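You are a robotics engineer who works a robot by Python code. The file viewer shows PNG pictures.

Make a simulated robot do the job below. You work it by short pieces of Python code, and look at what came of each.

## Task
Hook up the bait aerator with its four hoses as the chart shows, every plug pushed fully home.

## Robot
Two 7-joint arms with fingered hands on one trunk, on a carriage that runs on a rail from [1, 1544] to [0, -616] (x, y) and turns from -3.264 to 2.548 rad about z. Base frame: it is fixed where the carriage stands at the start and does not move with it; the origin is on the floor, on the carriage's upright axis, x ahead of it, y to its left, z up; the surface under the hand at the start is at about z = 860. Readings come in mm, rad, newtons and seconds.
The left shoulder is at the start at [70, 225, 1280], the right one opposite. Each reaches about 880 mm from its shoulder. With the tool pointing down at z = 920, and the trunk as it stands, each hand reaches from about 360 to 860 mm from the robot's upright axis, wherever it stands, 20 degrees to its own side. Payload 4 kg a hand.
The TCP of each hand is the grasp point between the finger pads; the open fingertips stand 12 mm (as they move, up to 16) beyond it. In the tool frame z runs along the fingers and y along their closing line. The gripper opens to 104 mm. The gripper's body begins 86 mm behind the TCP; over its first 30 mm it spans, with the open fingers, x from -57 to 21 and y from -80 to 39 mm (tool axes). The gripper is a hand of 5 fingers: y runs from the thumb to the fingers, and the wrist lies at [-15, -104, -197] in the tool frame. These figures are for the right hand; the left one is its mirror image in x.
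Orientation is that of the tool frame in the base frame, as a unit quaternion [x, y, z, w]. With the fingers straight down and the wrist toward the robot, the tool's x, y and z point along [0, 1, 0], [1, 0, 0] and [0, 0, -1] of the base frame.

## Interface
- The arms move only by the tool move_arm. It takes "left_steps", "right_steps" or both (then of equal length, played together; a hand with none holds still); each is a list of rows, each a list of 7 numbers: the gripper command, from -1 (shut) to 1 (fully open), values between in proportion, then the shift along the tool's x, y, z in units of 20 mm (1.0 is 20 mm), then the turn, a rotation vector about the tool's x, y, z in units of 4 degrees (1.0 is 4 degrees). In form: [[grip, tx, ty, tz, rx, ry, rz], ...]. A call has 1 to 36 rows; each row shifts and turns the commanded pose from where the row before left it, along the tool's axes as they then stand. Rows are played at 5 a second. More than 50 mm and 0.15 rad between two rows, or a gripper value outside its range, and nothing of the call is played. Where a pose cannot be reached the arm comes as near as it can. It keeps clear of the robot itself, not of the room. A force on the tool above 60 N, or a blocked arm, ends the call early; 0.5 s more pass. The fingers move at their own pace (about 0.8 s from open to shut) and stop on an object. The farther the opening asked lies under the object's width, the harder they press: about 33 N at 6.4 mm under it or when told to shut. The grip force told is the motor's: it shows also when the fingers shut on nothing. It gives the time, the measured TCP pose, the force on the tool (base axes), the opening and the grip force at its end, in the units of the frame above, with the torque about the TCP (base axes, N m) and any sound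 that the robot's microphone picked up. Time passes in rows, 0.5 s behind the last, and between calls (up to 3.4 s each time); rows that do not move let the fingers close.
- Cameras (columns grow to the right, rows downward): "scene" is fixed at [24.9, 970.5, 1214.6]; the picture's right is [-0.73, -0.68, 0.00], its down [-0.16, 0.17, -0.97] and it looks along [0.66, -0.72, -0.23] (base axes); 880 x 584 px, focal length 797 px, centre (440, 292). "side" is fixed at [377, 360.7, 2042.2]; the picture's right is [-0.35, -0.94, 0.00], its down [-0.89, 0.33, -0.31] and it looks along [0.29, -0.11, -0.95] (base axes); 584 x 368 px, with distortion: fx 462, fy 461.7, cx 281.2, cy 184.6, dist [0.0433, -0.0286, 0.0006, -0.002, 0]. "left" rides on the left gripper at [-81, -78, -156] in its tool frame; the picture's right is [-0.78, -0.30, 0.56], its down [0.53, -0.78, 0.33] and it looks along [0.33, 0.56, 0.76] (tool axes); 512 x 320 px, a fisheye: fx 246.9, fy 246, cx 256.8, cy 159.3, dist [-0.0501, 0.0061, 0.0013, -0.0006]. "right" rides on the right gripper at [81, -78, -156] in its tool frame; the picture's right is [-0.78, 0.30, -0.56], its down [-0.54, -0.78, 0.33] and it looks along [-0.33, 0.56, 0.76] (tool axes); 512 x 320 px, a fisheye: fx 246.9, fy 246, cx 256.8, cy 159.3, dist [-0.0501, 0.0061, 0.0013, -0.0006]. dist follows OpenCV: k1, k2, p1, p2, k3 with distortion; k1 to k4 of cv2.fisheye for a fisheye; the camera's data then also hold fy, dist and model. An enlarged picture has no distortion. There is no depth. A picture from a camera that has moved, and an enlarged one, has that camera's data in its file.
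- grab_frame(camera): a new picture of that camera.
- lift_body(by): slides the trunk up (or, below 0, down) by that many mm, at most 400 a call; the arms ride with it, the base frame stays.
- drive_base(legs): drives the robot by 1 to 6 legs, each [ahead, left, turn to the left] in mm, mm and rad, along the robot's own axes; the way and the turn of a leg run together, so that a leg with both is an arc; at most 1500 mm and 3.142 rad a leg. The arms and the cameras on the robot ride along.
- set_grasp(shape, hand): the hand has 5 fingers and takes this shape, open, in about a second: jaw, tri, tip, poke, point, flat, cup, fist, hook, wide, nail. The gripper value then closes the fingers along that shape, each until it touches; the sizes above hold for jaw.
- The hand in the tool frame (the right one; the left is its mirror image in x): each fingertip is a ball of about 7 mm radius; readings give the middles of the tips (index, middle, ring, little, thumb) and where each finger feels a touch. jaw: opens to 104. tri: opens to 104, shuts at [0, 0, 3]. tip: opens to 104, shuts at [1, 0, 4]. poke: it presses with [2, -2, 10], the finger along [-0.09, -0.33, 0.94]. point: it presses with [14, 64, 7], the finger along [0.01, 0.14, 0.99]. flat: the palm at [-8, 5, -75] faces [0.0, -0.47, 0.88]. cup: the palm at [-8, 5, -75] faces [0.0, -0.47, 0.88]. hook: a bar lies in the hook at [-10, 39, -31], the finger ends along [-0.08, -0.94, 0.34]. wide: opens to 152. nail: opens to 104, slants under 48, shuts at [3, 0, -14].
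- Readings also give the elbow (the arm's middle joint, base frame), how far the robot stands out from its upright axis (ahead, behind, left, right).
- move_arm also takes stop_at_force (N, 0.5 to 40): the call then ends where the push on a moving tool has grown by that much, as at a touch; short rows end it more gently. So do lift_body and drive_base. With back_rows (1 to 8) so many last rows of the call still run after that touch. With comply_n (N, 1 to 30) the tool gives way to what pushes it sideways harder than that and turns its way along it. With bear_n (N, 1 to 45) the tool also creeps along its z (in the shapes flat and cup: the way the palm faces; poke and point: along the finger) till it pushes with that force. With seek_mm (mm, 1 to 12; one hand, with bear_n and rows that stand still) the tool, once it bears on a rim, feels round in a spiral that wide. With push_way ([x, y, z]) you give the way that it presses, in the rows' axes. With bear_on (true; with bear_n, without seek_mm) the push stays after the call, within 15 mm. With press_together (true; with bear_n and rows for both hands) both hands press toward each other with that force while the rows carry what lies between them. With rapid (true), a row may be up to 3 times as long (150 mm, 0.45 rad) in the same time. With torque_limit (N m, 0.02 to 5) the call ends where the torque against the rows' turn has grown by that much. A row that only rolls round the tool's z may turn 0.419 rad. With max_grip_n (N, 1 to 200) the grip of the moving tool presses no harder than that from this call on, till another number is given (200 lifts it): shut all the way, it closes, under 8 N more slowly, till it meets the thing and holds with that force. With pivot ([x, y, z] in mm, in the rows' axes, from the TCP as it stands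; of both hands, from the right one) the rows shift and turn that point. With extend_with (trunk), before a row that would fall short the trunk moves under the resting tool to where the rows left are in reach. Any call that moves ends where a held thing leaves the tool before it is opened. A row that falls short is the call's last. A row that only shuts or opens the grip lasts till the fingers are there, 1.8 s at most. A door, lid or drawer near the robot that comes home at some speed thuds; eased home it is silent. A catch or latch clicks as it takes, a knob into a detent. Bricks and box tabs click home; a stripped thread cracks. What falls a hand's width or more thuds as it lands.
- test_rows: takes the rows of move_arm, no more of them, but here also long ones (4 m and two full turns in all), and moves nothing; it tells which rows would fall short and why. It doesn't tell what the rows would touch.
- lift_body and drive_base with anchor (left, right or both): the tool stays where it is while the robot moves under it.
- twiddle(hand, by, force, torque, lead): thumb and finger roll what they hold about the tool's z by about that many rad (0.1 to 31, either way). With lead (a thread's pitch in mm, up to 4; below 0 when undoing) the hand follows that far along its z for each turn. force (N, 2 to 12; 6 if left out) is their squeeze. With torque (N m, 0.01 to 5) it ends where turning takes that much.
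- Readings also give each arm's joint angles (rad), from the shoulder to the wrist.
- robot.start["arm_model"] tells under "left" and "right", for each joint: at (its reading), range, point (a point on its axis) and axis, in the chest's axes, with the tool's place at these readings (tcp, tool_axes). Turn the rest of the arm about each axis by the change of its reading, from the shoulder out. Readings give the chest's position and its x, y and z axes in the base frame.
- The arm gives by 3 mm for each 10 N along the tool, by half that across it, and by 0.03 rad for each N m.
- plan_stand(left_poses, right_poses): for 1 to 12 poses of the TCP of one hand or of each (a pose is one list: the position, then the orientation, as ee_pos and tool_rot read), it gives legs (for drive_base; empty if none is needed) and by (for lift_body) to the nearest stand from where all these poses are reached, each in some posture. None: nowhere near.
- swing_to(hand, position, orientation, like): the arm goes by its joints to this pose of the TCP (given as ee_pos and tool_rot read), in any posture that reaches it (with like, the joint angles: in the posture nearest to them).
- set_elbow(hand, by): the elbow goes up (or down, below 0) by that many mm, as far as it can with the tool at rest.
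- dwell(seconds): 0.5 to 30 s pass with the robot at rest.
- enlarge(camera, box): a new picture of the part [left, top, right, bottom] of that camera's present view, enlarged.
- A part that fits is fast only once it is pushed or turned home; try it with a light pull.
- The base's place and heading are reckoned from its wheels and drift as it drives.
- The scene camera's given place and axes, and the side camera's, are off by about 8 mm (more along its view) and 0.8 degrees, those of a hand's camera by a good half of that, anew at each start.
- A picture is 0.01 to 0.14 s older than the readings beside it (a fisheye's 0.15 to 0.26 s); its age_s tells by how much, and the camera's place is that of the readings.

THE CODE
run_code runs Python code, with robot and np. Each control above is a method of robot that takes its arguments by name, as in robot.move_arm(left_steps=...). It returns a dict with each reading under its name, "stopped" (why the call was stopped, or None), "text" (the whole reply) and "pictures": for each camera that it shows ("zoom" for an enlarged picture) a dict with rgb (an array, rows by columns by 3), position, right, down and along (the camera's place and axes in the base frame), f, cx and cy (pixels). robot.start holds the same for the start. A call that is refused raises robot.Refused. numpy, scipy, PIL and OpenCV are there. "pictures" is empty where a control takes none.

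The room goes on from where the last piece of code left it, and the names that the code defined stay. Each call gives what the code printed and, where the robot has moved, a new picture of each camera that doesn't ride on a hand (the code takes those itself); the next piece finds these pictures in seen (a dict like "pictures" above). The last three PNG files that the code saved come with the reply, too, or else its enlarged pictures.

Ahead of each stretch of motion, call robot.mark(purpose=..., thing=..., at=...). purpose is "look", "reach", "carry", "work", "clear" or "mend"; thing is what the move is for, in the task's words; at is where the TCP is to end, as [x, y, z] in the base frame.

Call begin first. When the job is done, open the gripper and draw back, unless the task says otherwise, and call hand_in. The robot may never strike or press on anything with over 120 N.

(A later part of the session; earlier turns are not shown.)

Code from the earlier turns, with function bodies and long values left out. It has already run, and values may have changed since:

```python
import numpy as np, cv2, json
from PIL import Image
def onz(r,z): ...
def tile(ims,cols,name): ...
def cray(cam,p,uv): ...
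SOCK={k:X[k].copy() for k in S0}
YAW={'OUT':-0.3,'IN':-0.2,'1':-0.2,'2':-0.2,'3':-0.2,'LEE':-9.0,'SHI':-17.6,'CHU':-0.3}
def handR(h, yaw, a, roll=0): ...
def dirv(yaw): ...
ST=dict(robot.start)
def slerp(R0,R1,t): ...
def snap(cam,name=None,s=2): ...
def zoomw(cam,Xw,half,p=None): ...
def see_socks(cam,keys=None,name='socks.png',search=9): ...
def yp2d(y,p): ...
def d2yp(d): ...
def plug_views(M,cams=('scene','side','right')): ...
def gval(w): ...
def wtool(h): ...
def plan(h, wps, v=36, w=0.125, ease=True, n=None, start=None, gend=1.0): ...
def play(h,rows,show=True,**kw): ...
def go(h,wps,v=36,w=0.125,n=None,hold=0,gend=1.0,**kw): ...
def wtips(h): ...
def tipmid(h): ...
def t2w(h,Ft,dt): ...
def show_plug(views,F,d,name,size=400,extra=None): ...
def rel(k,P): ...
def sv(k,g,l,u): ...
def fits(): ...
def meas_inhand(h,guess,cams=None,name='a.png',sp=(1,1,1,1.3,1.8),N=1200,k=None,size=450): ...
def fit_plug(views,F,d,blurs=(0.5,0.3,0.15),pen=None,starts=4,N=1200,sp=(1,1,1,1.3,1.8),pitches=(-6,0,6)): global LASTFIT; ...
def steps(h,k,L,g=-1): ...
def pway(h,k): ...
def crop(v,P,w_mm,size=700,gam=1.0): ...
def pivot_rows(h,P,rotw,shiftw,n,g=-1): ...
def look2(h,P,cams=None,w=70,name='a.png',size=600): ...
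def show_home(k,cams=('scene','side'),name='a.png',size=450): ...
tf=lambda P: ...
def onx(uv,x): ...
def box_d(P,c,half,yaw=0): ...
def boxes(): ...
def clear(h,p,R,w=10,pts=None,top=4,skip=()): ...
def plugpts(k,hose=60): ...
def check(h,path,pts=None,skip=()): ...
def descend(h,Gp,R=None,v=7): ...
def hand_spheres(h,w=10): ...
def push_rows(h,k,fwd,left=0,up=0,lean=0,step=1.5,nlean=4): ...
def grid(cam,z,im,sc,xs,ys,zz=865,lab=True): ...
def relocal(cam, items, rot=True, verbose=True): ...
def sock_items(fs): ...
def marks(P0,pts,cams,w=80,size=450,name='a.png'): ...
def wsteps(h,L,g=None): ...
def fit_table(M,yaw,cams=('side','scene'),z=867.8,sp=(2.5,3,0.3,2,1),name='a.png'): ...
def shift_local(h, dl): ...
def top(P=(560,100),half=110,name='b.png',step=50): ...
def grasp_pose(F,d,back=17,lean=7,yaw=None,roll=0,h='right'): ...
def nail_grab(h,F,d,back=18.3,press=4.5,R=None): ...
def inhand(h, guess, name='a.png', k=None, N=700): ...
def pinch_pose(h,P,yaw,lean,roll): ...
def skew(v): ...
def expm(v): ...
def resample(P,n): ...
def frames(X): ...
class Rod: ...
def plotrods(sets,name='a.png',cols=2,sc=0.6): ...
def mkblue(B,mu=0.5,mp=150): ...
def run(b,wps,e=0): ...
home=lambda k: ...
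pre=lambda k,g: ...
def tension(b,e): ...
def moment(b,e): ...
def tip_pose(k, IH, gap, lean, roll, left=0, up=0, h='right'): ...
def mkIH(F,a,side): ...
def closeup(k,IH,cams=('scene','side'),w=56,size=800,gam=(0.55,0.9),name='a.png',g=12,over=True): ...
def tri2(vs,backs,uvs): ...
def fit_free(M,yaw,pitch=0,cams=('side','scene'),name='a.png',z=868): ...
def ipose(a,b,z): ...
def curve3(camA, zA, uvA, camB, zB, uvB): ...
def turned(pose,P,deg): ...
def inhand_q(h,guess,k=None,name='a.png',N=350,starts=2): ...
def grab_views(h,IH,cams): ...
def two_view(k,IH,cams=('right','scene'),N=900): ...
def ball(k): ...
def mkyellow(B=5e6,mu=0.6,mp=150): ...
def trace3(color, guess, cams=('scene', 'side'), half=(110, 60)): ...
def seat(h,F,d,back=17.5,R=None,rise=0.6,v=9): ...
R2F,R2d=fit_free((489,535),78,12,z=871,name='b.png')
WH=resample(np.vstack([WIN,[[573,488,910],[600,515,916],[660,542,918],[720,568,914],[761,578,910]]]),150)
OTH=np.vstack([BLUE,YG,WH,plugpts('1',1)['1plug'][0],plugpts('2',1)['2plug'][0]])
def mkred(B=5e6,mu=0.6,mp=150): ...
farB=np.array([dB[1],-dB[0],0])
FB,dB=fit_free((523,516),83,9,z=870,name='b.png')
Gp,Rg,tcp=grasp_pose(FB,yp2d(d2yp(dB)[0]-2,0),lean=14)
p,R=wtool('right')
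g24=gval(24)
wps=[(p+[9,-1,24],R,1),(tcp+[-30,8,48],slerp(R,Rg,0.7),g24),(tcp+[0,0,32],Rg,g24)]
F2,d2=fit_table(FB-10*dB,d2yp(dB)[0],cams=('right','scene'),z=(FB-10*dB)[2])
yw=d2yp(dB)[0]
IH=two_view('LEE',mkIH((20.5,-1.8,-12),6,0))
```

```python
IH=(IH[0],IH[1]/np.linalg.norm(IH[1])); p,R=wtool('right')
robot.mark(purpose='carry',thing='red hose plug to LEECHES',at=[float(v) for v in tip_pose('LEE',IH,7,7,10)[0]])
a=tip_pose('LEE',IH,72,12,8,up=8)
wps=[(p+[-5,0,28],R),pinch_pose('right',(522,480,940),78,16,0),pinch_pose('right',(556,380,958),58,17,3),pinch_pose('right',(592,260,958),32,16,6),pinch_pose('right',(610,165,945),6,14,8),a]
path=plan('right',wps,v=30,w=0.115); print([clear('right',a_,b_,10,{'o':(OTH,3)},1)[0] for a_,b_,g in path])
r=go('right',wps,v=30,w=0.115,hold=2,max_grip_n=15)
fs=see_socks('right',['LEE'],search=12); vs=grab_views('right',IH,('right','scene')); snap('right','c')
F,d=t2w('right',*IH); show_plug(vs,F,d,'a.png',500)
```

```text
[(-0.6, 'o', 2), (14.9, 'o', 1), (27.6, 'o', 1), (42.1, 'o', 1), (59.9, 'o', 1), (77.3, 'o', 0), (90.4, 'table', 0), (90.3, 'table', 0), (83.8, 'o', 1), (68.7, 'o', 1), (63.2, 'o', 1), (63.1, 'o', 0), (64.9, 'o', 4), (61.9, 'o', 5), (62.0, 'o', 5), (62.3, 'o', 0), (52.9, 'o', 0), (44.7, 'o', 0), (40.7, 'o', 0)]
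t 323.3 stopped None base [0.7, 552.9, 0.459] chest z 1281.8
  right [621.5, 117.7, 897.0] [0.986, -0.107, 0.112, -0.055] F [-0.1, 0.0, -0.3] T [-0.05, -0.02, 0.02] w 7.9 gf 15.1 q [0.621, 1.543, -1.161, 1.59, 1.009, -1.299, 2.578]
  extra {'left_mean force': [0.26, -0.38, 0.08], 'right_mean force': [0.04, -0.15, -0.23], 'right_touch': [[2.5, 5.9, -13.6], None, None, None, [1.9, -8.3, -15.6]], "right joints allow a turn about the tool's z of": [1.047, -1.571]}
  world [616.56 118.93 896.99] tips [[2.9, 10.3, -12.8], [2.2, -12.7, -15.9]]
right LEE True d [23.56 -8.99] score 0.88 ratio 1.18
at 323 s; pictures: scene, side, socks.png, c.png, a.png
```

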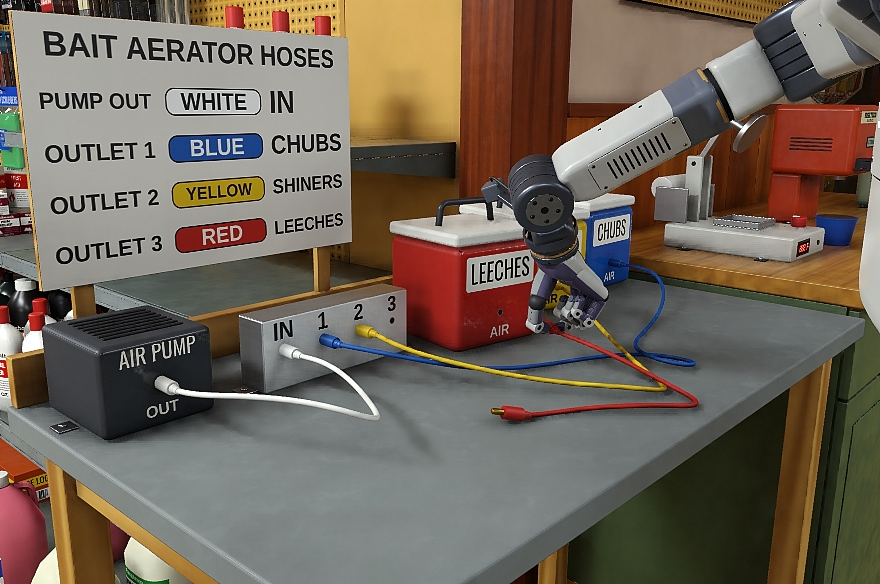

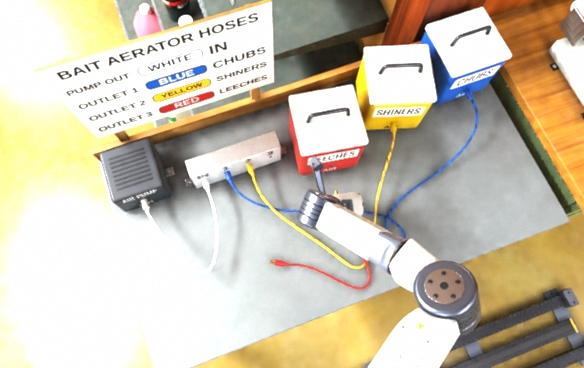

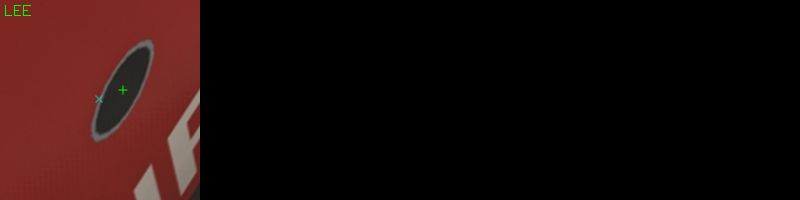

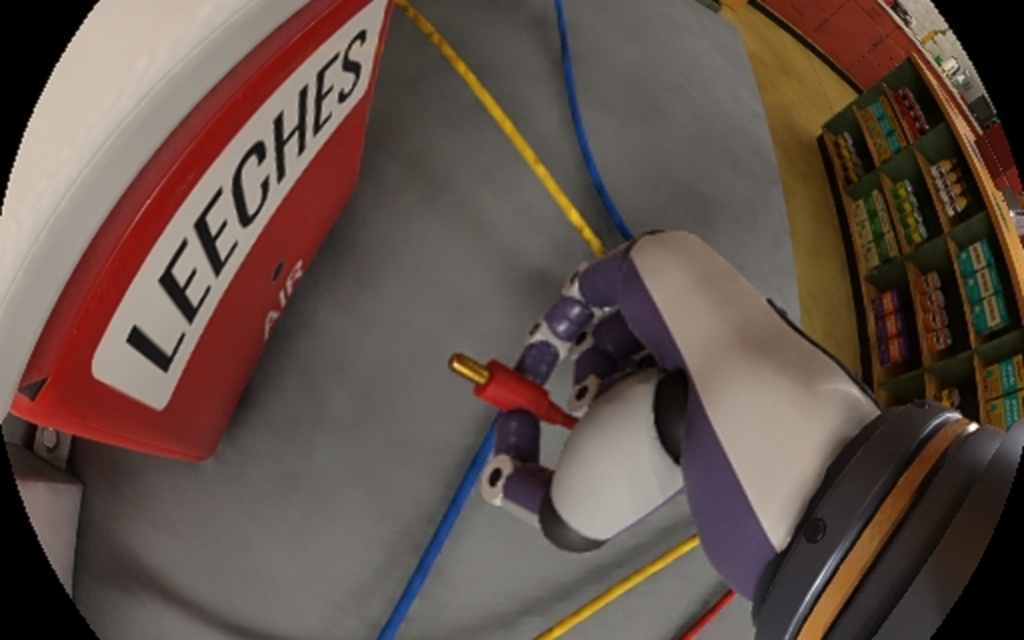

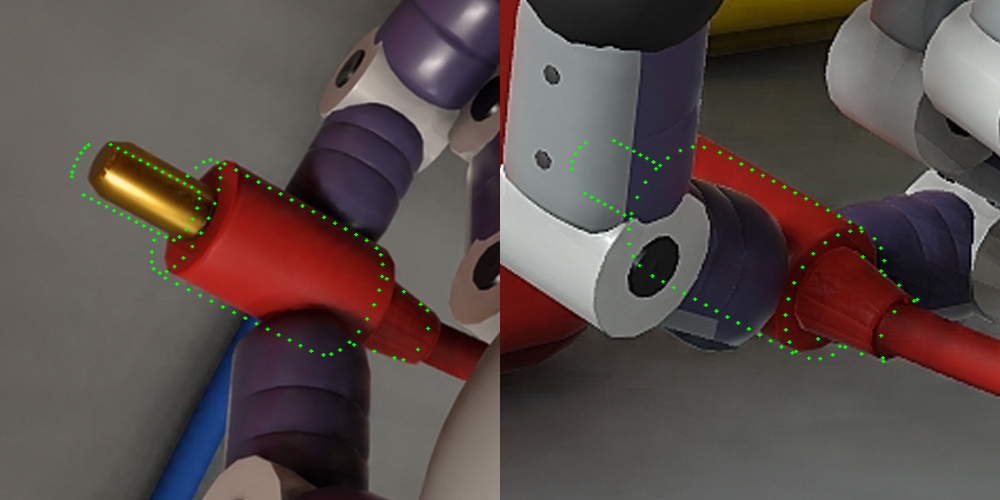

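```python
relocal('right',sock_items(fs),rot=False)
IH=two_view('LEE',IH,N=1000); aa=np.degrees(np.arctan2(IH[1][2],IH[1][0])); ln=float(np.clip(aa+2,4.5,9)); print('a',aa,'lean',ln)
a=tip_pose('LEE',IH,7,ln,11); check('right',plan('right',[a],v=20)); print(clear('right',*tip_pose('LEE',IH,-7,ln,11),top=3))
r=go('right',[a],v=20,hold=2); print('ball',ball('LEE'))
vs,backs=closeup('LEE',IH,w=80,g=22,gam=(0.7,0.9),name='b.png')
```

```text
local shift [1.35 1.36 0.  ] turn 0.0 resid [0.05]
tool (array([ 22.2 ,  -1.91, -13.76]), array([ 1.  , -0.06,  0.02])) yaw/pitch [-9.61 11.35] 0.48 BALL [73.73  3.81  7.31] tail [117.85   4.28  -1.55] pinch [103.84   4.57   1.5 ]
a 1.1763254982385145 lean 4.5
min clearance (12.6, 'LEElid', 26) row 4 of 5
[(4.6, 'LEEhandle', 26), (10.9, 'LEElid', 23), (12.5, 'LEE', 7)]
t 324.8 stopped None base [0.7, 552.9, 0.459] chest z 1280.3
  right [679.0, 104.4, 893.6] [0.989, -0.105, 0.05, -0.092] F [0.1, 0.0, -0.4] T [-0.04, 0.01, 0.03] w 7.9 gf 15.4 q [0.827, 1.361, -1.197, 1.182, 1.129, -1.356, 2.19]
  extra {'left_mean force': [-0.3, -0.07, -0.19], 'right_mean force': [0.16, -0.4, -0.16], 'right_touch': [[3.3, 5.3, -13.6], None, None, None, [1.4, -8.2, -14.4]], "right joints allow a turn about the tool's z of": [0.873, -1.396]}
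  world [675.4  106.98 893.6 ] tips [[2.9, 10.3, -12.8], [2.2, -12.7, -15.9]]
ball [12.48 -0.97 -0.12]
at 325 s; pictures: scene, side, a.png, b.png
```

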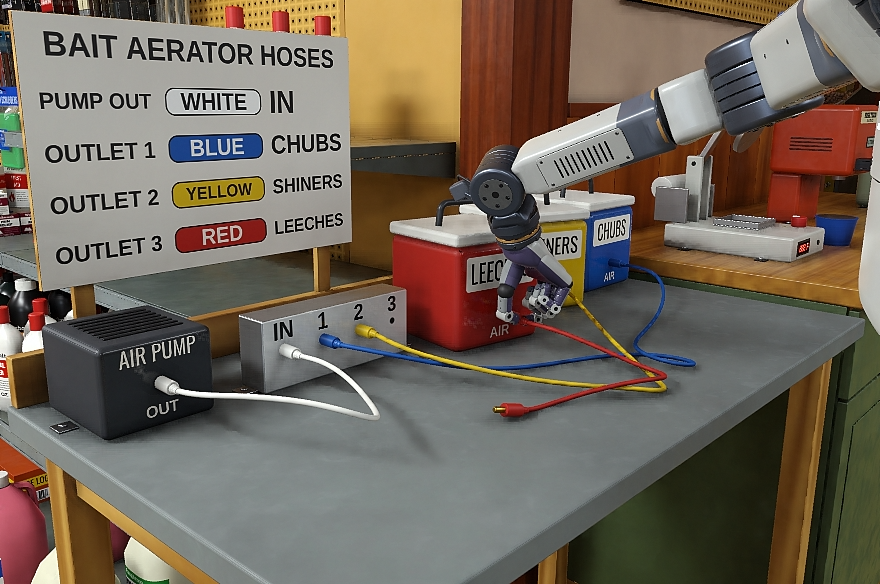

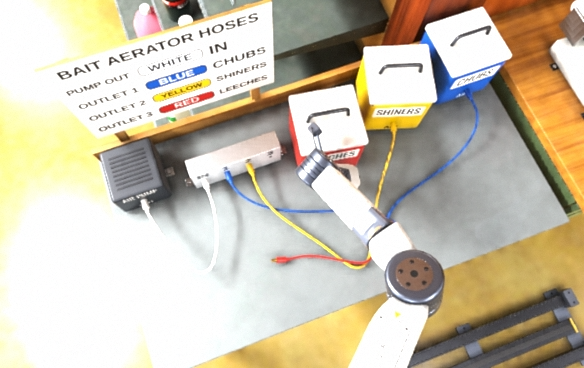

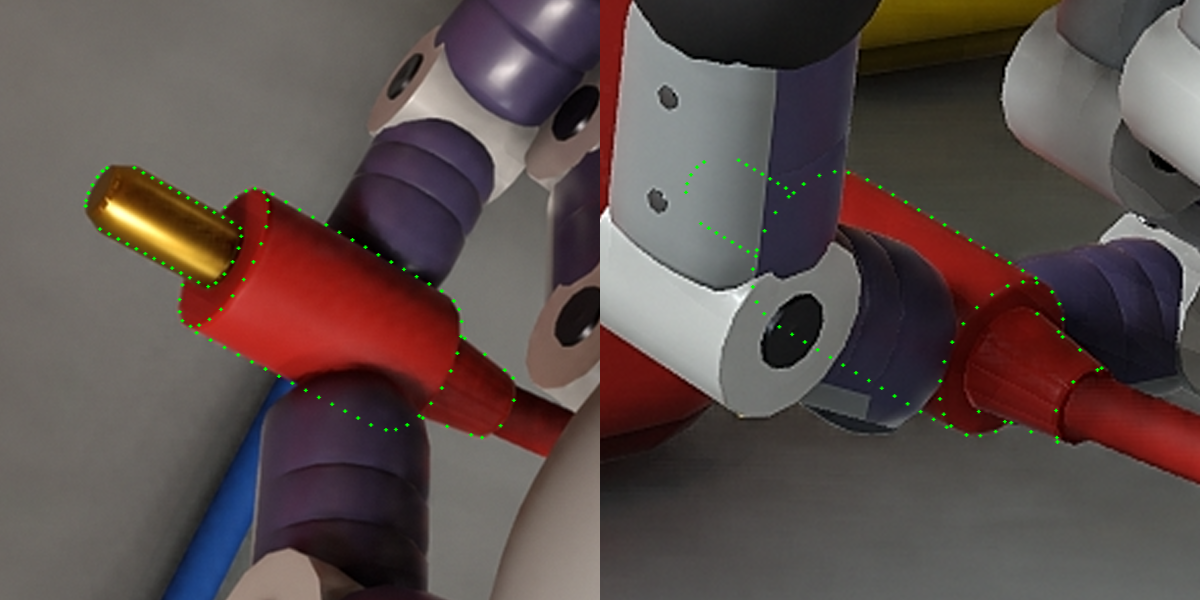

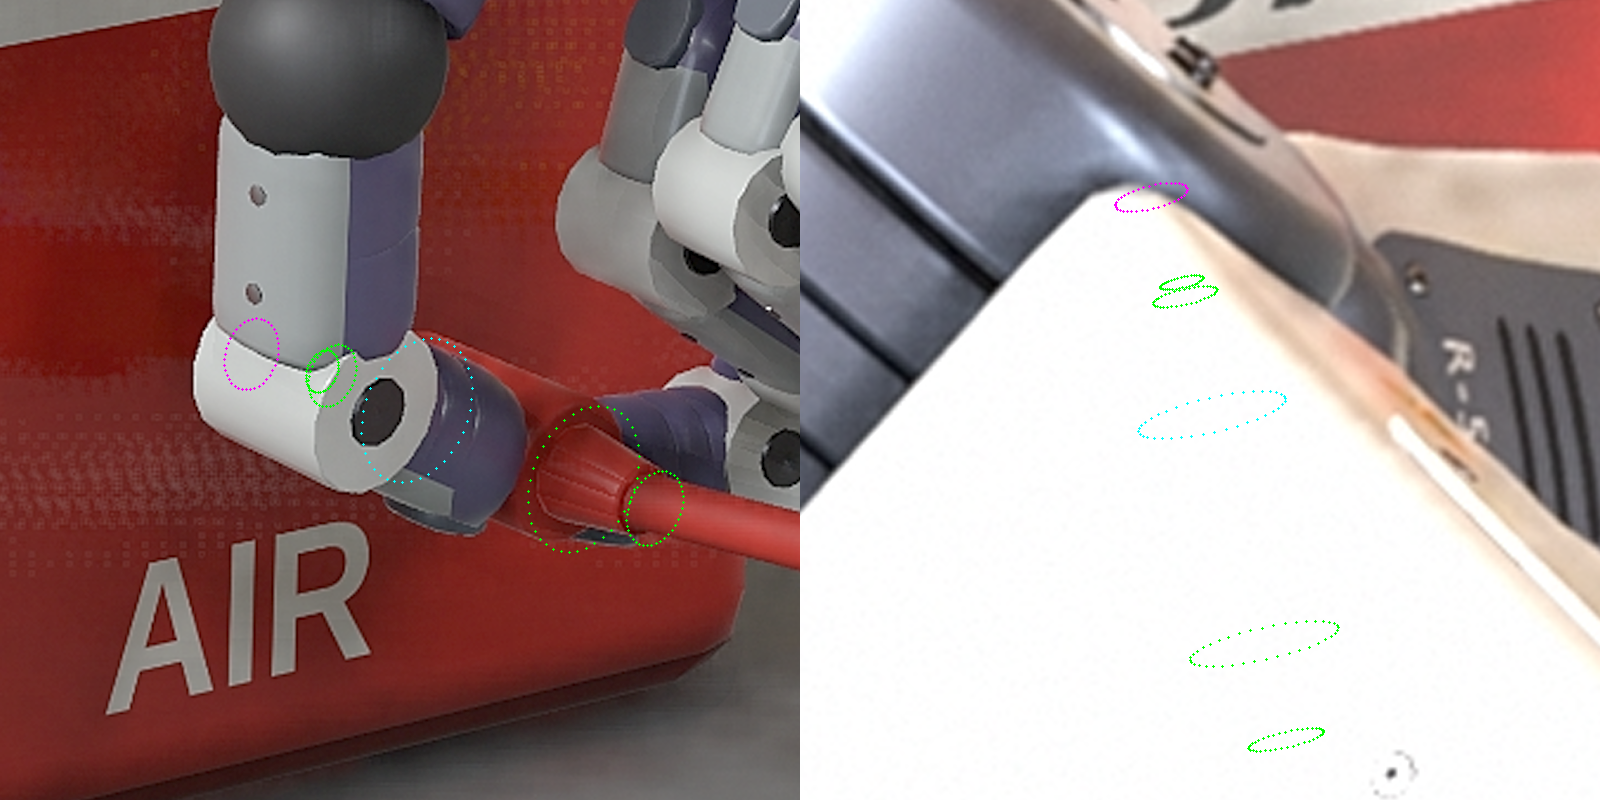

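```python
robot.mark(purpose='work',thing='push the red plug into LEECHES',at=[float(v) for v in wtool('right')[0]+sv('LEE',-23,0,1)])
L=[(2.4,0.2,-0.3),(2.3,0.1,-0.2),(2.2,0,0),(2,0,0),(1.8,0,0),(1.6,0,0),(1.5,0.1,0.4),(1.4,0.2,0.5),(1.3,0.2,0.4)]
r=play('right',steps('right','LEE',L),stop_at_force=6,max_grip_n=24); print('ball',ball('LEE'),'pinch',rel('LEE',tipmid('right')))
vs,backs=closeup('LEE',IH,cams=('scene',),w=80,g=22,gam=(0.7,0.9))
```

```text
t 327.3 stopped None base [0.7, 552.9, 0.459] chest z 1280.3
  right [696.3, 102.7, 895.7] [0.989, -0.105, 0.05, -0.091] F [-2.4, -0.7, -1.1] T [0.03, -0.05, -0.03] w 7.7 gf 24.1 q [0.855, 1.312, -1.183, 1.094, 1.11, -1.367, 2.142]
  extra {'right_touch': [[3.5, 5.4, -13.7], None, None, None, [1.4, -7.6, -14.7]], "right joints allow a turn about the tool's z of": [0.698, -1.396]}
  world [692.7  105.27 895.7 ] tips [[2.9, 10.3, -12.8], [2.2, -12.7, -15.9]]
ball [-4.87  0.09  1.99] pinch [25.75  0.5   0.08]
at 327 s; pictures: scene, side, a.png
```

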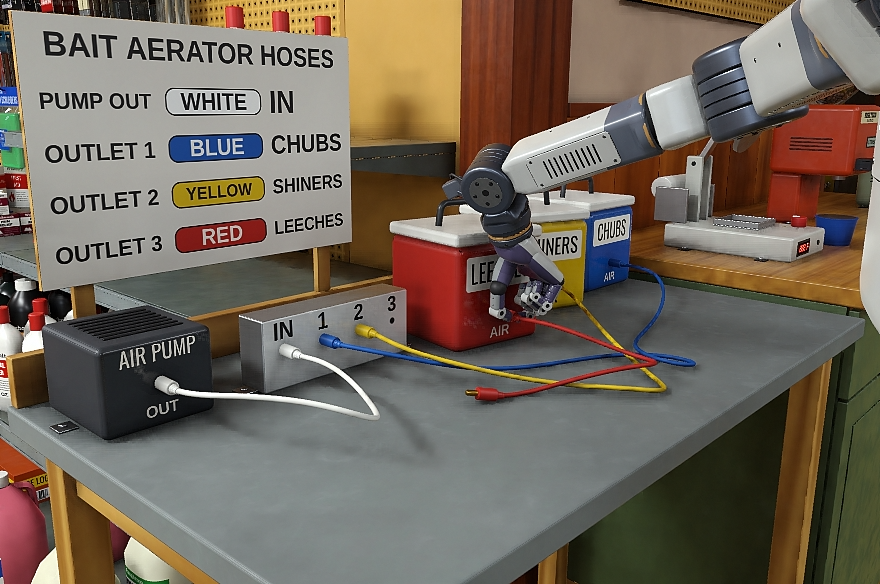

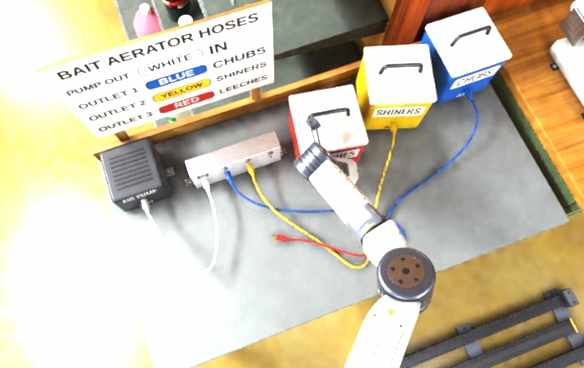

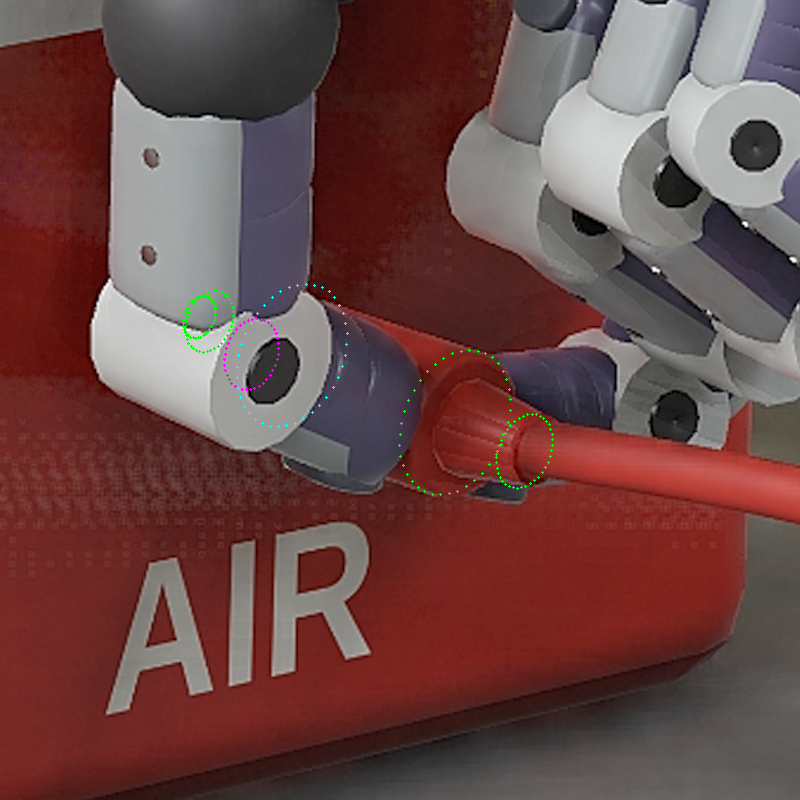

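```python
rows=push_rows('right','LEE',12.3,left=2.2,up=0,lean=5,step=1.4,nlean=5)
r=play('right',rows,stop_at_force=14,max_grip_n=27); print('pinch',rel('LEE',tipmid('right')))
show_home('LEE',cams=('scene',),name='a.png',size=600)
```

```text
t 329.6 stopped None base [0.7, 552.9, 0.459] chest z 1280.5
  right [704.7, 100.0, 893.5] [0.986, -0.104, 0.091, -0.092] F [-12.2, 0.1, -0.1] T [0.04, -0.12, -0.12] w 7.2 gf 26.8 q [0.833, 1.325, -1.18, 1.121, 1.079, -1.299, 2.21]
  extra {'right_touch': [[2.9, 6.8, -14.0], None, None, None, [1.4, -7.7, -15.2]], "right joints allow a turn about the tool's z of": [0.698, -2.793], 'heard': 'snap'}
  world [701.1  102.57 893.5 ] tips [[3.7, 10.1, -13.1], [1.4, -12.2, -16.1]]
pinch [18.27 -1.15 -1.86]
at 330 s; pictures: scene, side, a.png
```

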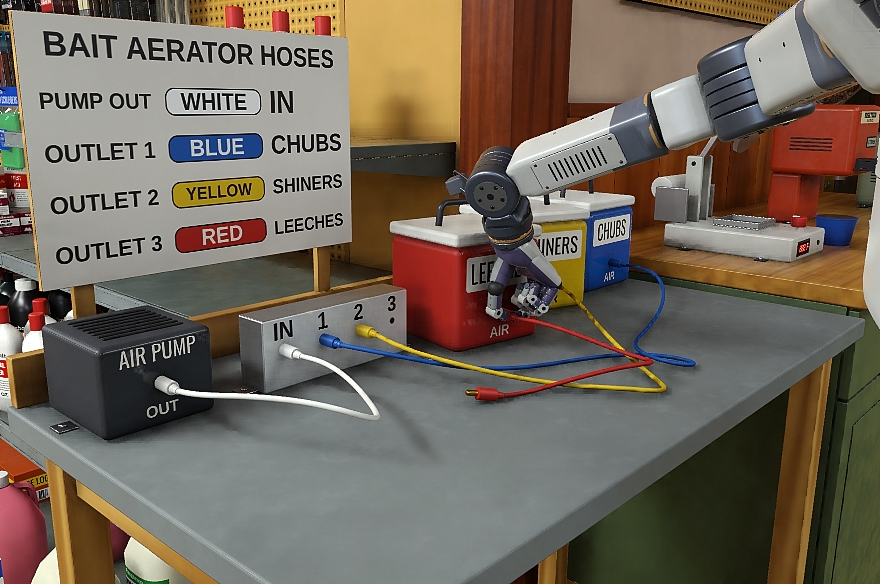

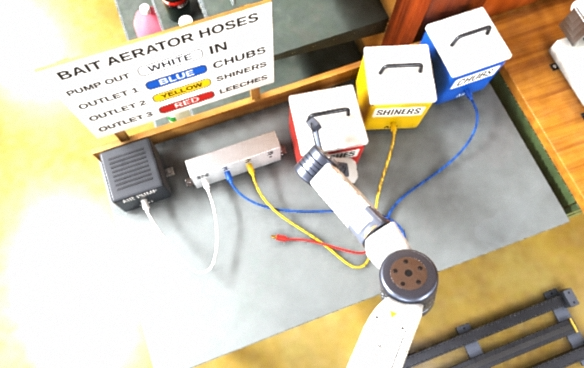

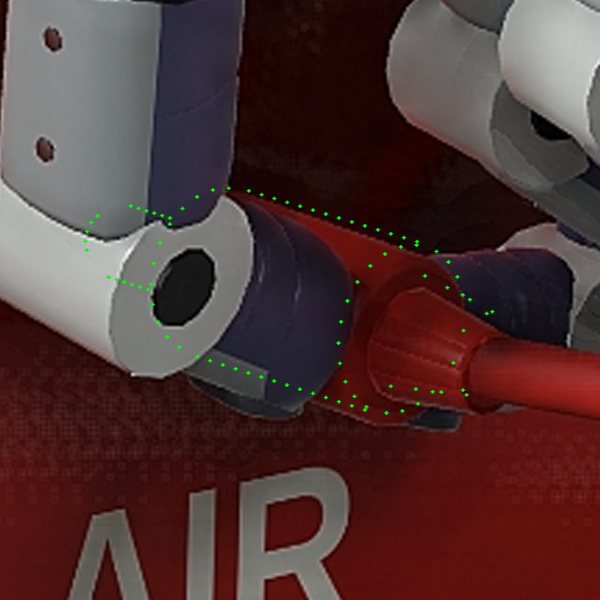

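```python
robot.mark(purpose='work',thing='light pull on the red plug in LEECHES',at=[float(v) for v in wtool('right')[0]+sv('LEE',3,0,0)])
L=[(-2.6,-0.9,0.4),(-2.6,-0.8,0.4),(-1.9,-0.6,0.3),(-1.5,-0.4,0),(0,0,0),(0,0,0)]
r=play('right',steps('right','LEE',L)); print('pinch',rel('LEE',tipmid('right')))
vs=plug_views(SOCK['LEE']+sv('LEE',10,0,0),('scene',)); show_plug(vs,SOCK['LEE'],dirv(YAW['LEE']),'a.png',400); ima=np.array(Image.open('a.png'))
M=onz(cray('side',snap('side'),np.array([282,238.])),871); print(M)
FB,dB=fit_free(M,56,12,z=871,name='b.png'); tile([ima,np.array(Image.open('b.png'))],1,'a.png'); top((600,250),55,'b.png',step=25)
zs=zoomw('scene',np.array([600,240,880.]),60); Image.fromarray(zs['rgb']).resize((1320,876),Image.LANCZOS).save('c.png')
```

```text
t 331.0 stopped None base [0.7, 552.9, 0.459] chest z 1279.2
  right [703.5, 101.6, 895.0] [0.986, -0.103, 0.09, -0.094] F [0.6, -1.5, -1.4] T [0.04, 0.1, -0.03] w 6.9 gf 27.3 q [0.824, 1.344, -1.178, 1.154, 1.084, -1.297, 2.222]
  extra {'left_mean force': [0.16, 0.17, 0.05], 'right_mean force': [1.37, -1.45, -2.14], 'right_touch': [[4.7, 6.9, -13.7], None, None, None, [3.0, -8.2, -15.4]], "right joints allow a turn about the tool's z of": [0.873, -2.793]}
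  world [699.9  104.17 895.  ] tips [[3.7, 10.1, -13.1], [2.7, -12.4, -14.8]]
pinch [18.92  0.37 -0.87]
[590.87 280.65 871.  ]
[597.36 293.57 872.05] [63.21 10.56] 0.748
at 331 s; pictures: scene, side, a.png, b.png, c.png
```

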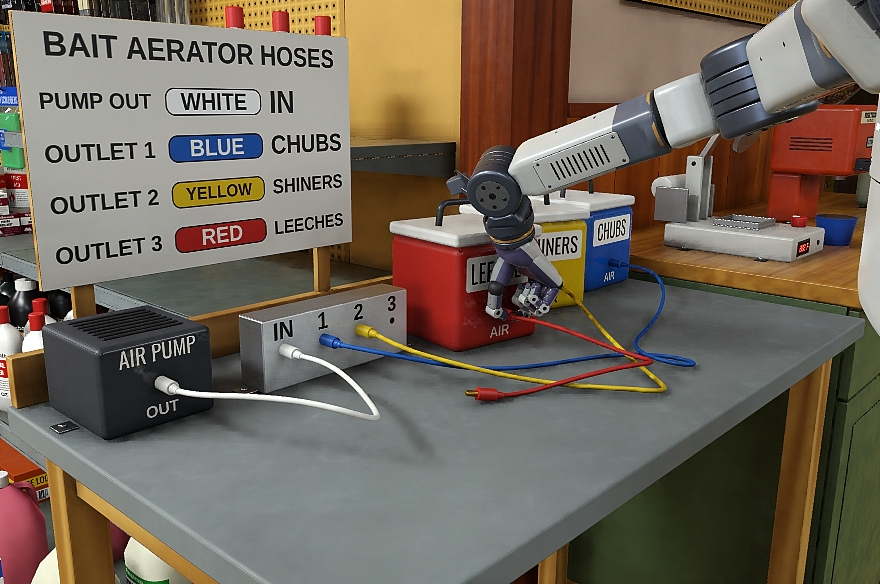

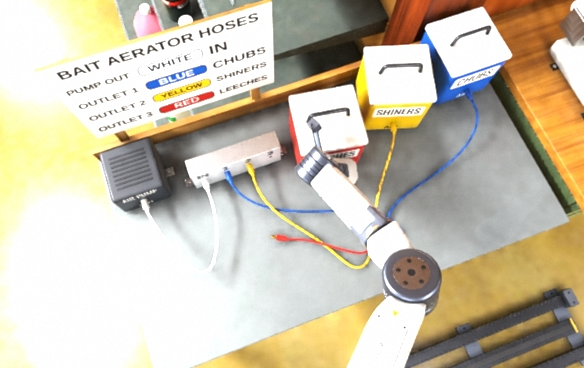

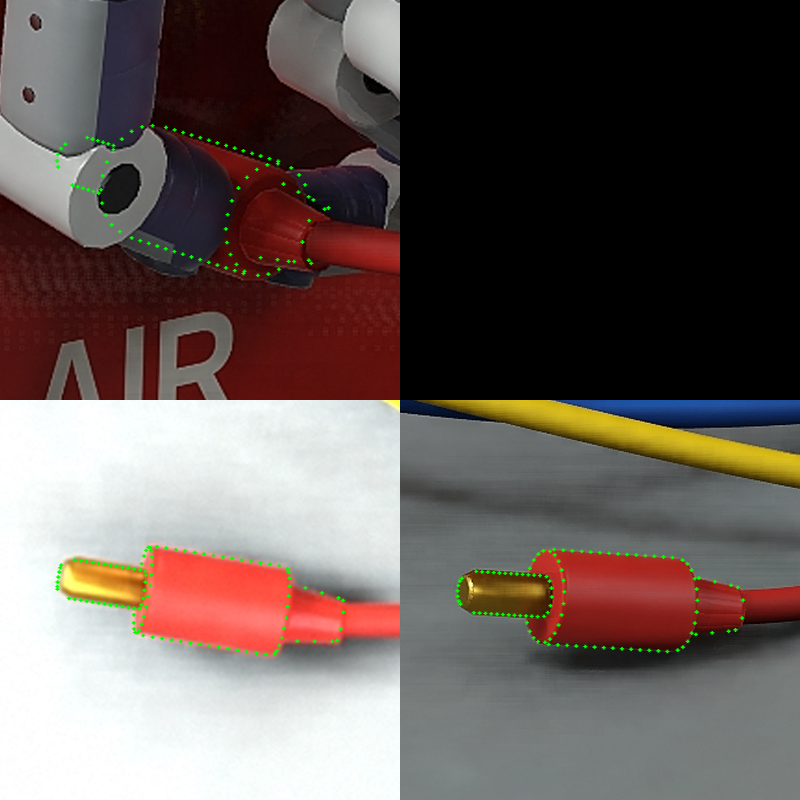

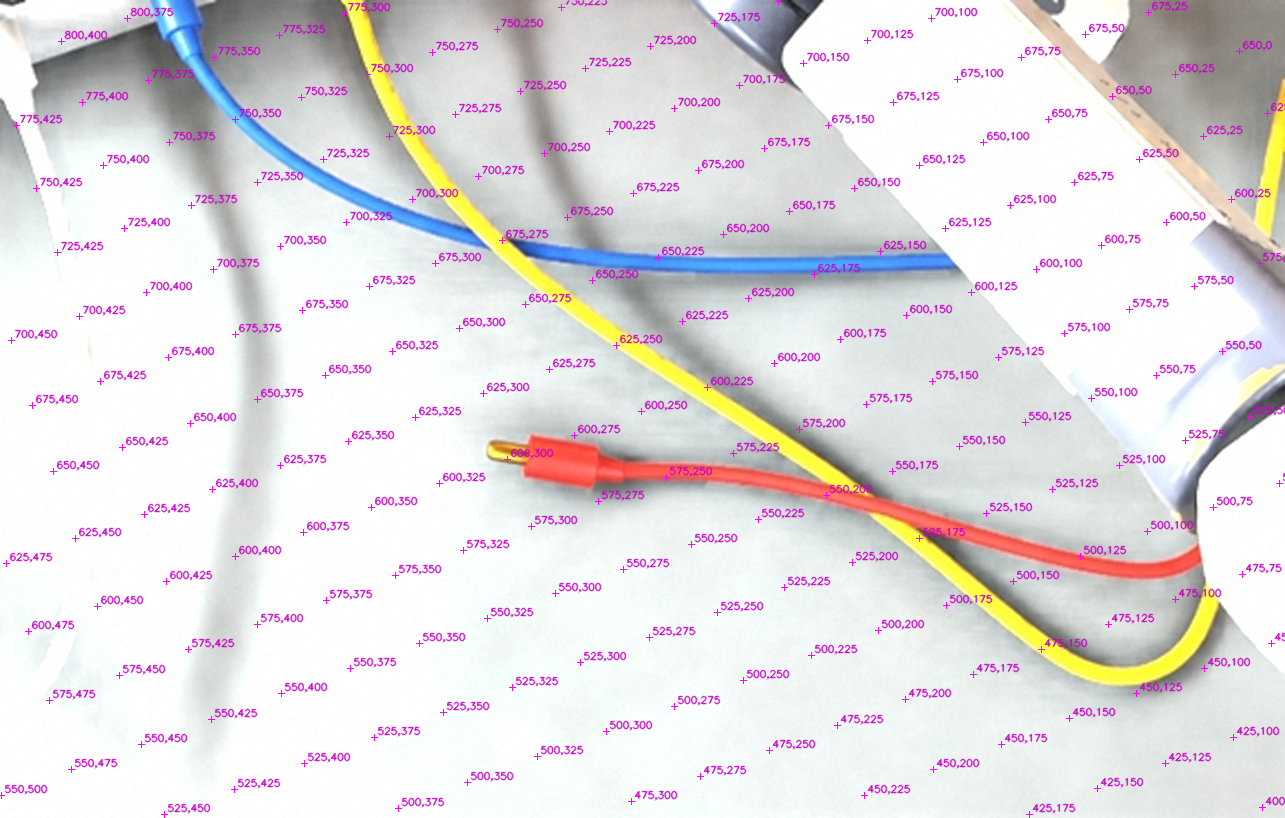

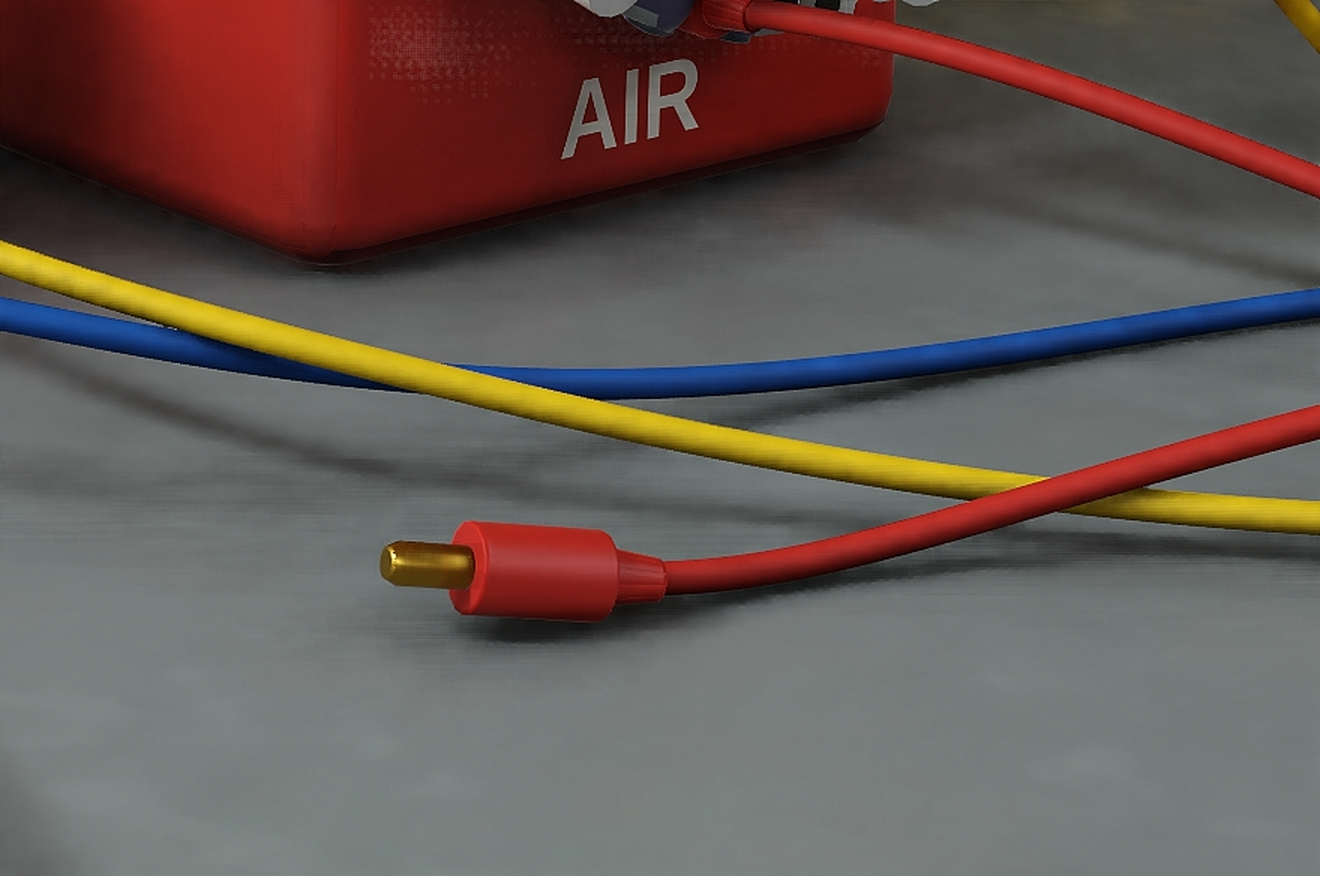

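```python
print(wtool('right'),IH,ball('LEE'))
top((640,230),90,'b.png')
snap('scene','c',1.5)
snap('right','d',2)
```

```text
(array([699.9 , 104.17, 895.  ]), array([[ 0.96, -0.19,  0.2 ],
       [-0.22, -0.96,  0.17],
       [ 0.16, -0.2 , -0.97]])) (array([ 22.2 ,  -1.91, -13.76]), array([ 1.  , -0.06,  0.02])) [-10.74  -0.17   3.76]
at 331 s; pictures: b.png, c.png, d.png
```

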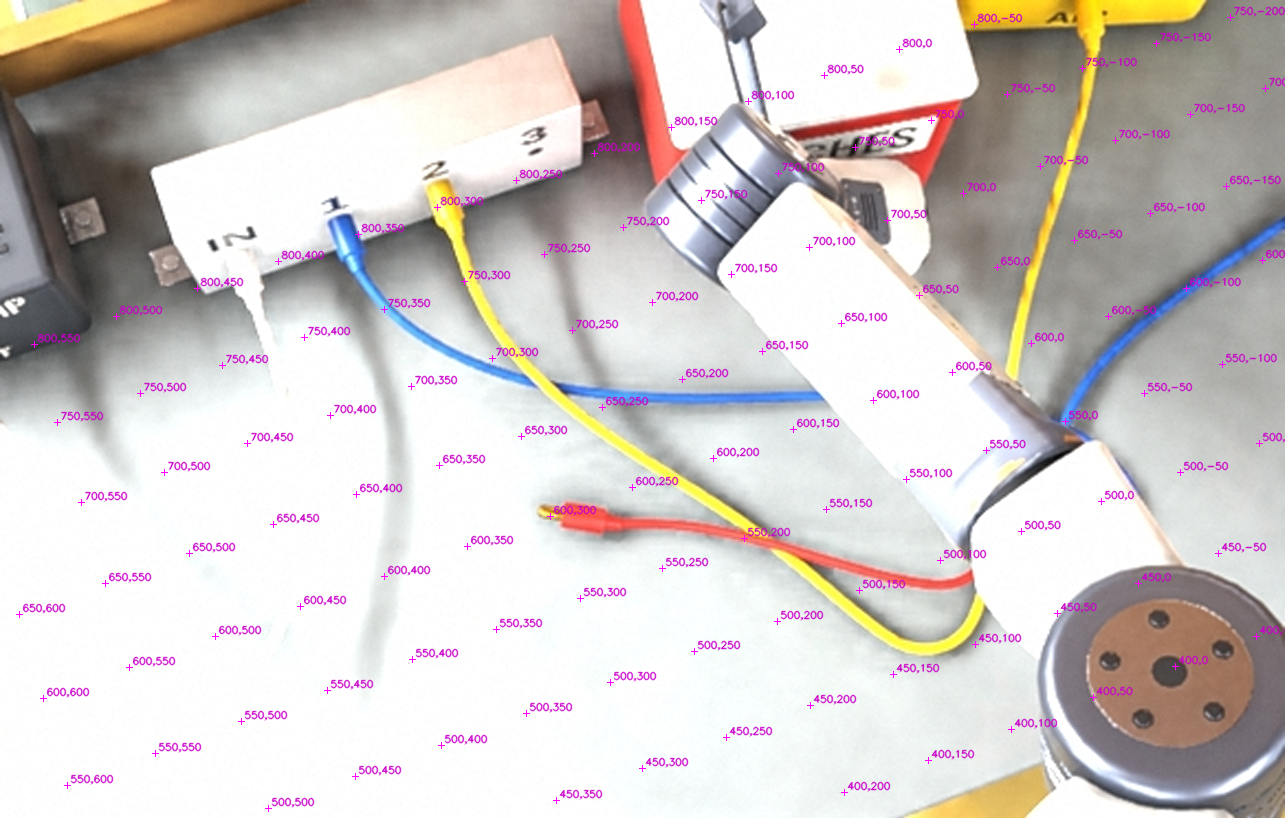

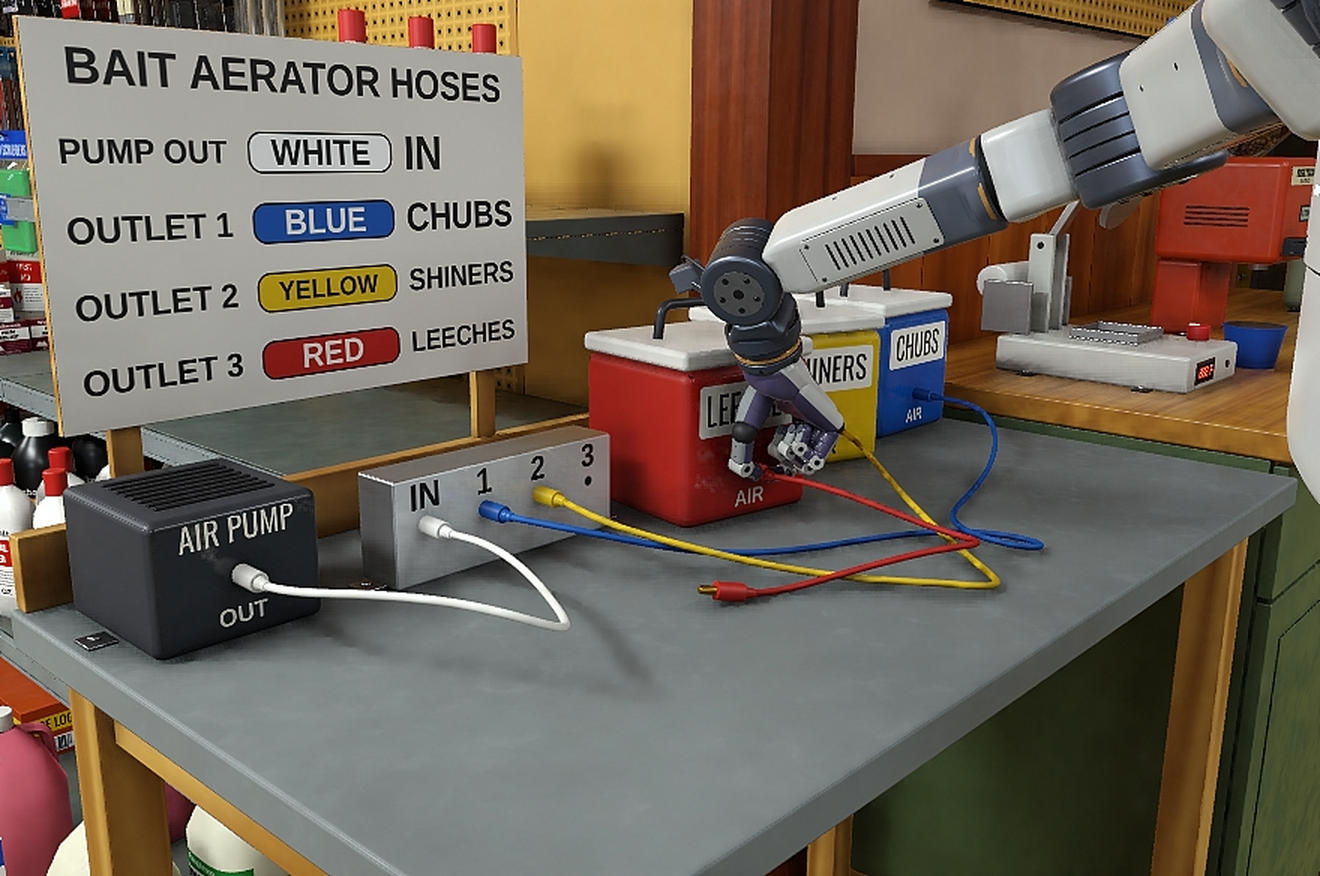

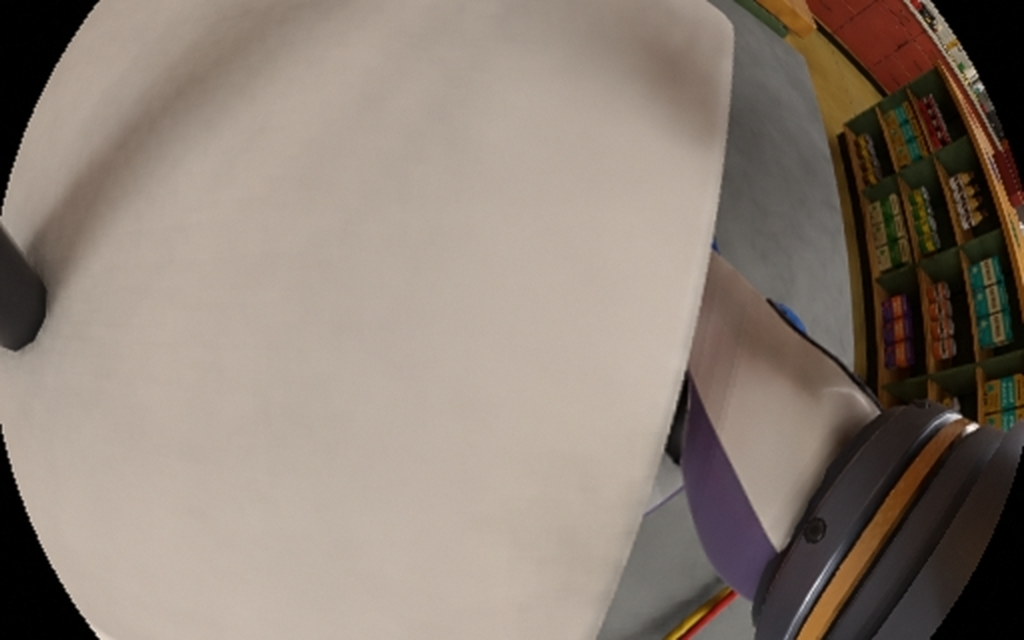

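```python
print({k:ST[k] for k in ST if 'right' in k and ('force' in k or 'open' in k)})
r=play('right',steps('right','LEE',[(-1.3,0,0)])+[[-1,0,0,0,0,0,0]]*2)
show_home('LEE',cams=('scene',),size=700)
```

```text
{'right_ft_force': [0.6, -1.5, -1.4], 'right_grip_force': 27.3, 'right_mean force': [1.37, -1.45, -2.14]}
t 331.8 stopped None base [0.7, 552.9, 0.459] chest z 1279.2
  right [703.1, 101.9, 895.5] [0.986, -0.103, 0.09, -0.094] F [3.9, -2.1, -3.4] T [0.03, 0.11, 0.03] w 6.9 gf 27.2 q [0.822, 1.347, -1.178, 1.159, 1.086, -1.299, 2.224]
  extra {'left_mean force': [-0.46, -0.14, -0.04], 'right_mean force': [4.22, -1.84, -2.12], 'right_touch': [[4.2, 7.1, -13.6], None, None, None, [3.5, -7.9, -15.4]], "right joints allow a turn about the tool's z of": [0.873, -2.793]}
  world [699.5  104.47 895.5 ] tips [[3.7, 10.1, -13.1], [2.7, -12.4, -14.8]]
at 332 s; pictures: scene, side, a.png
```

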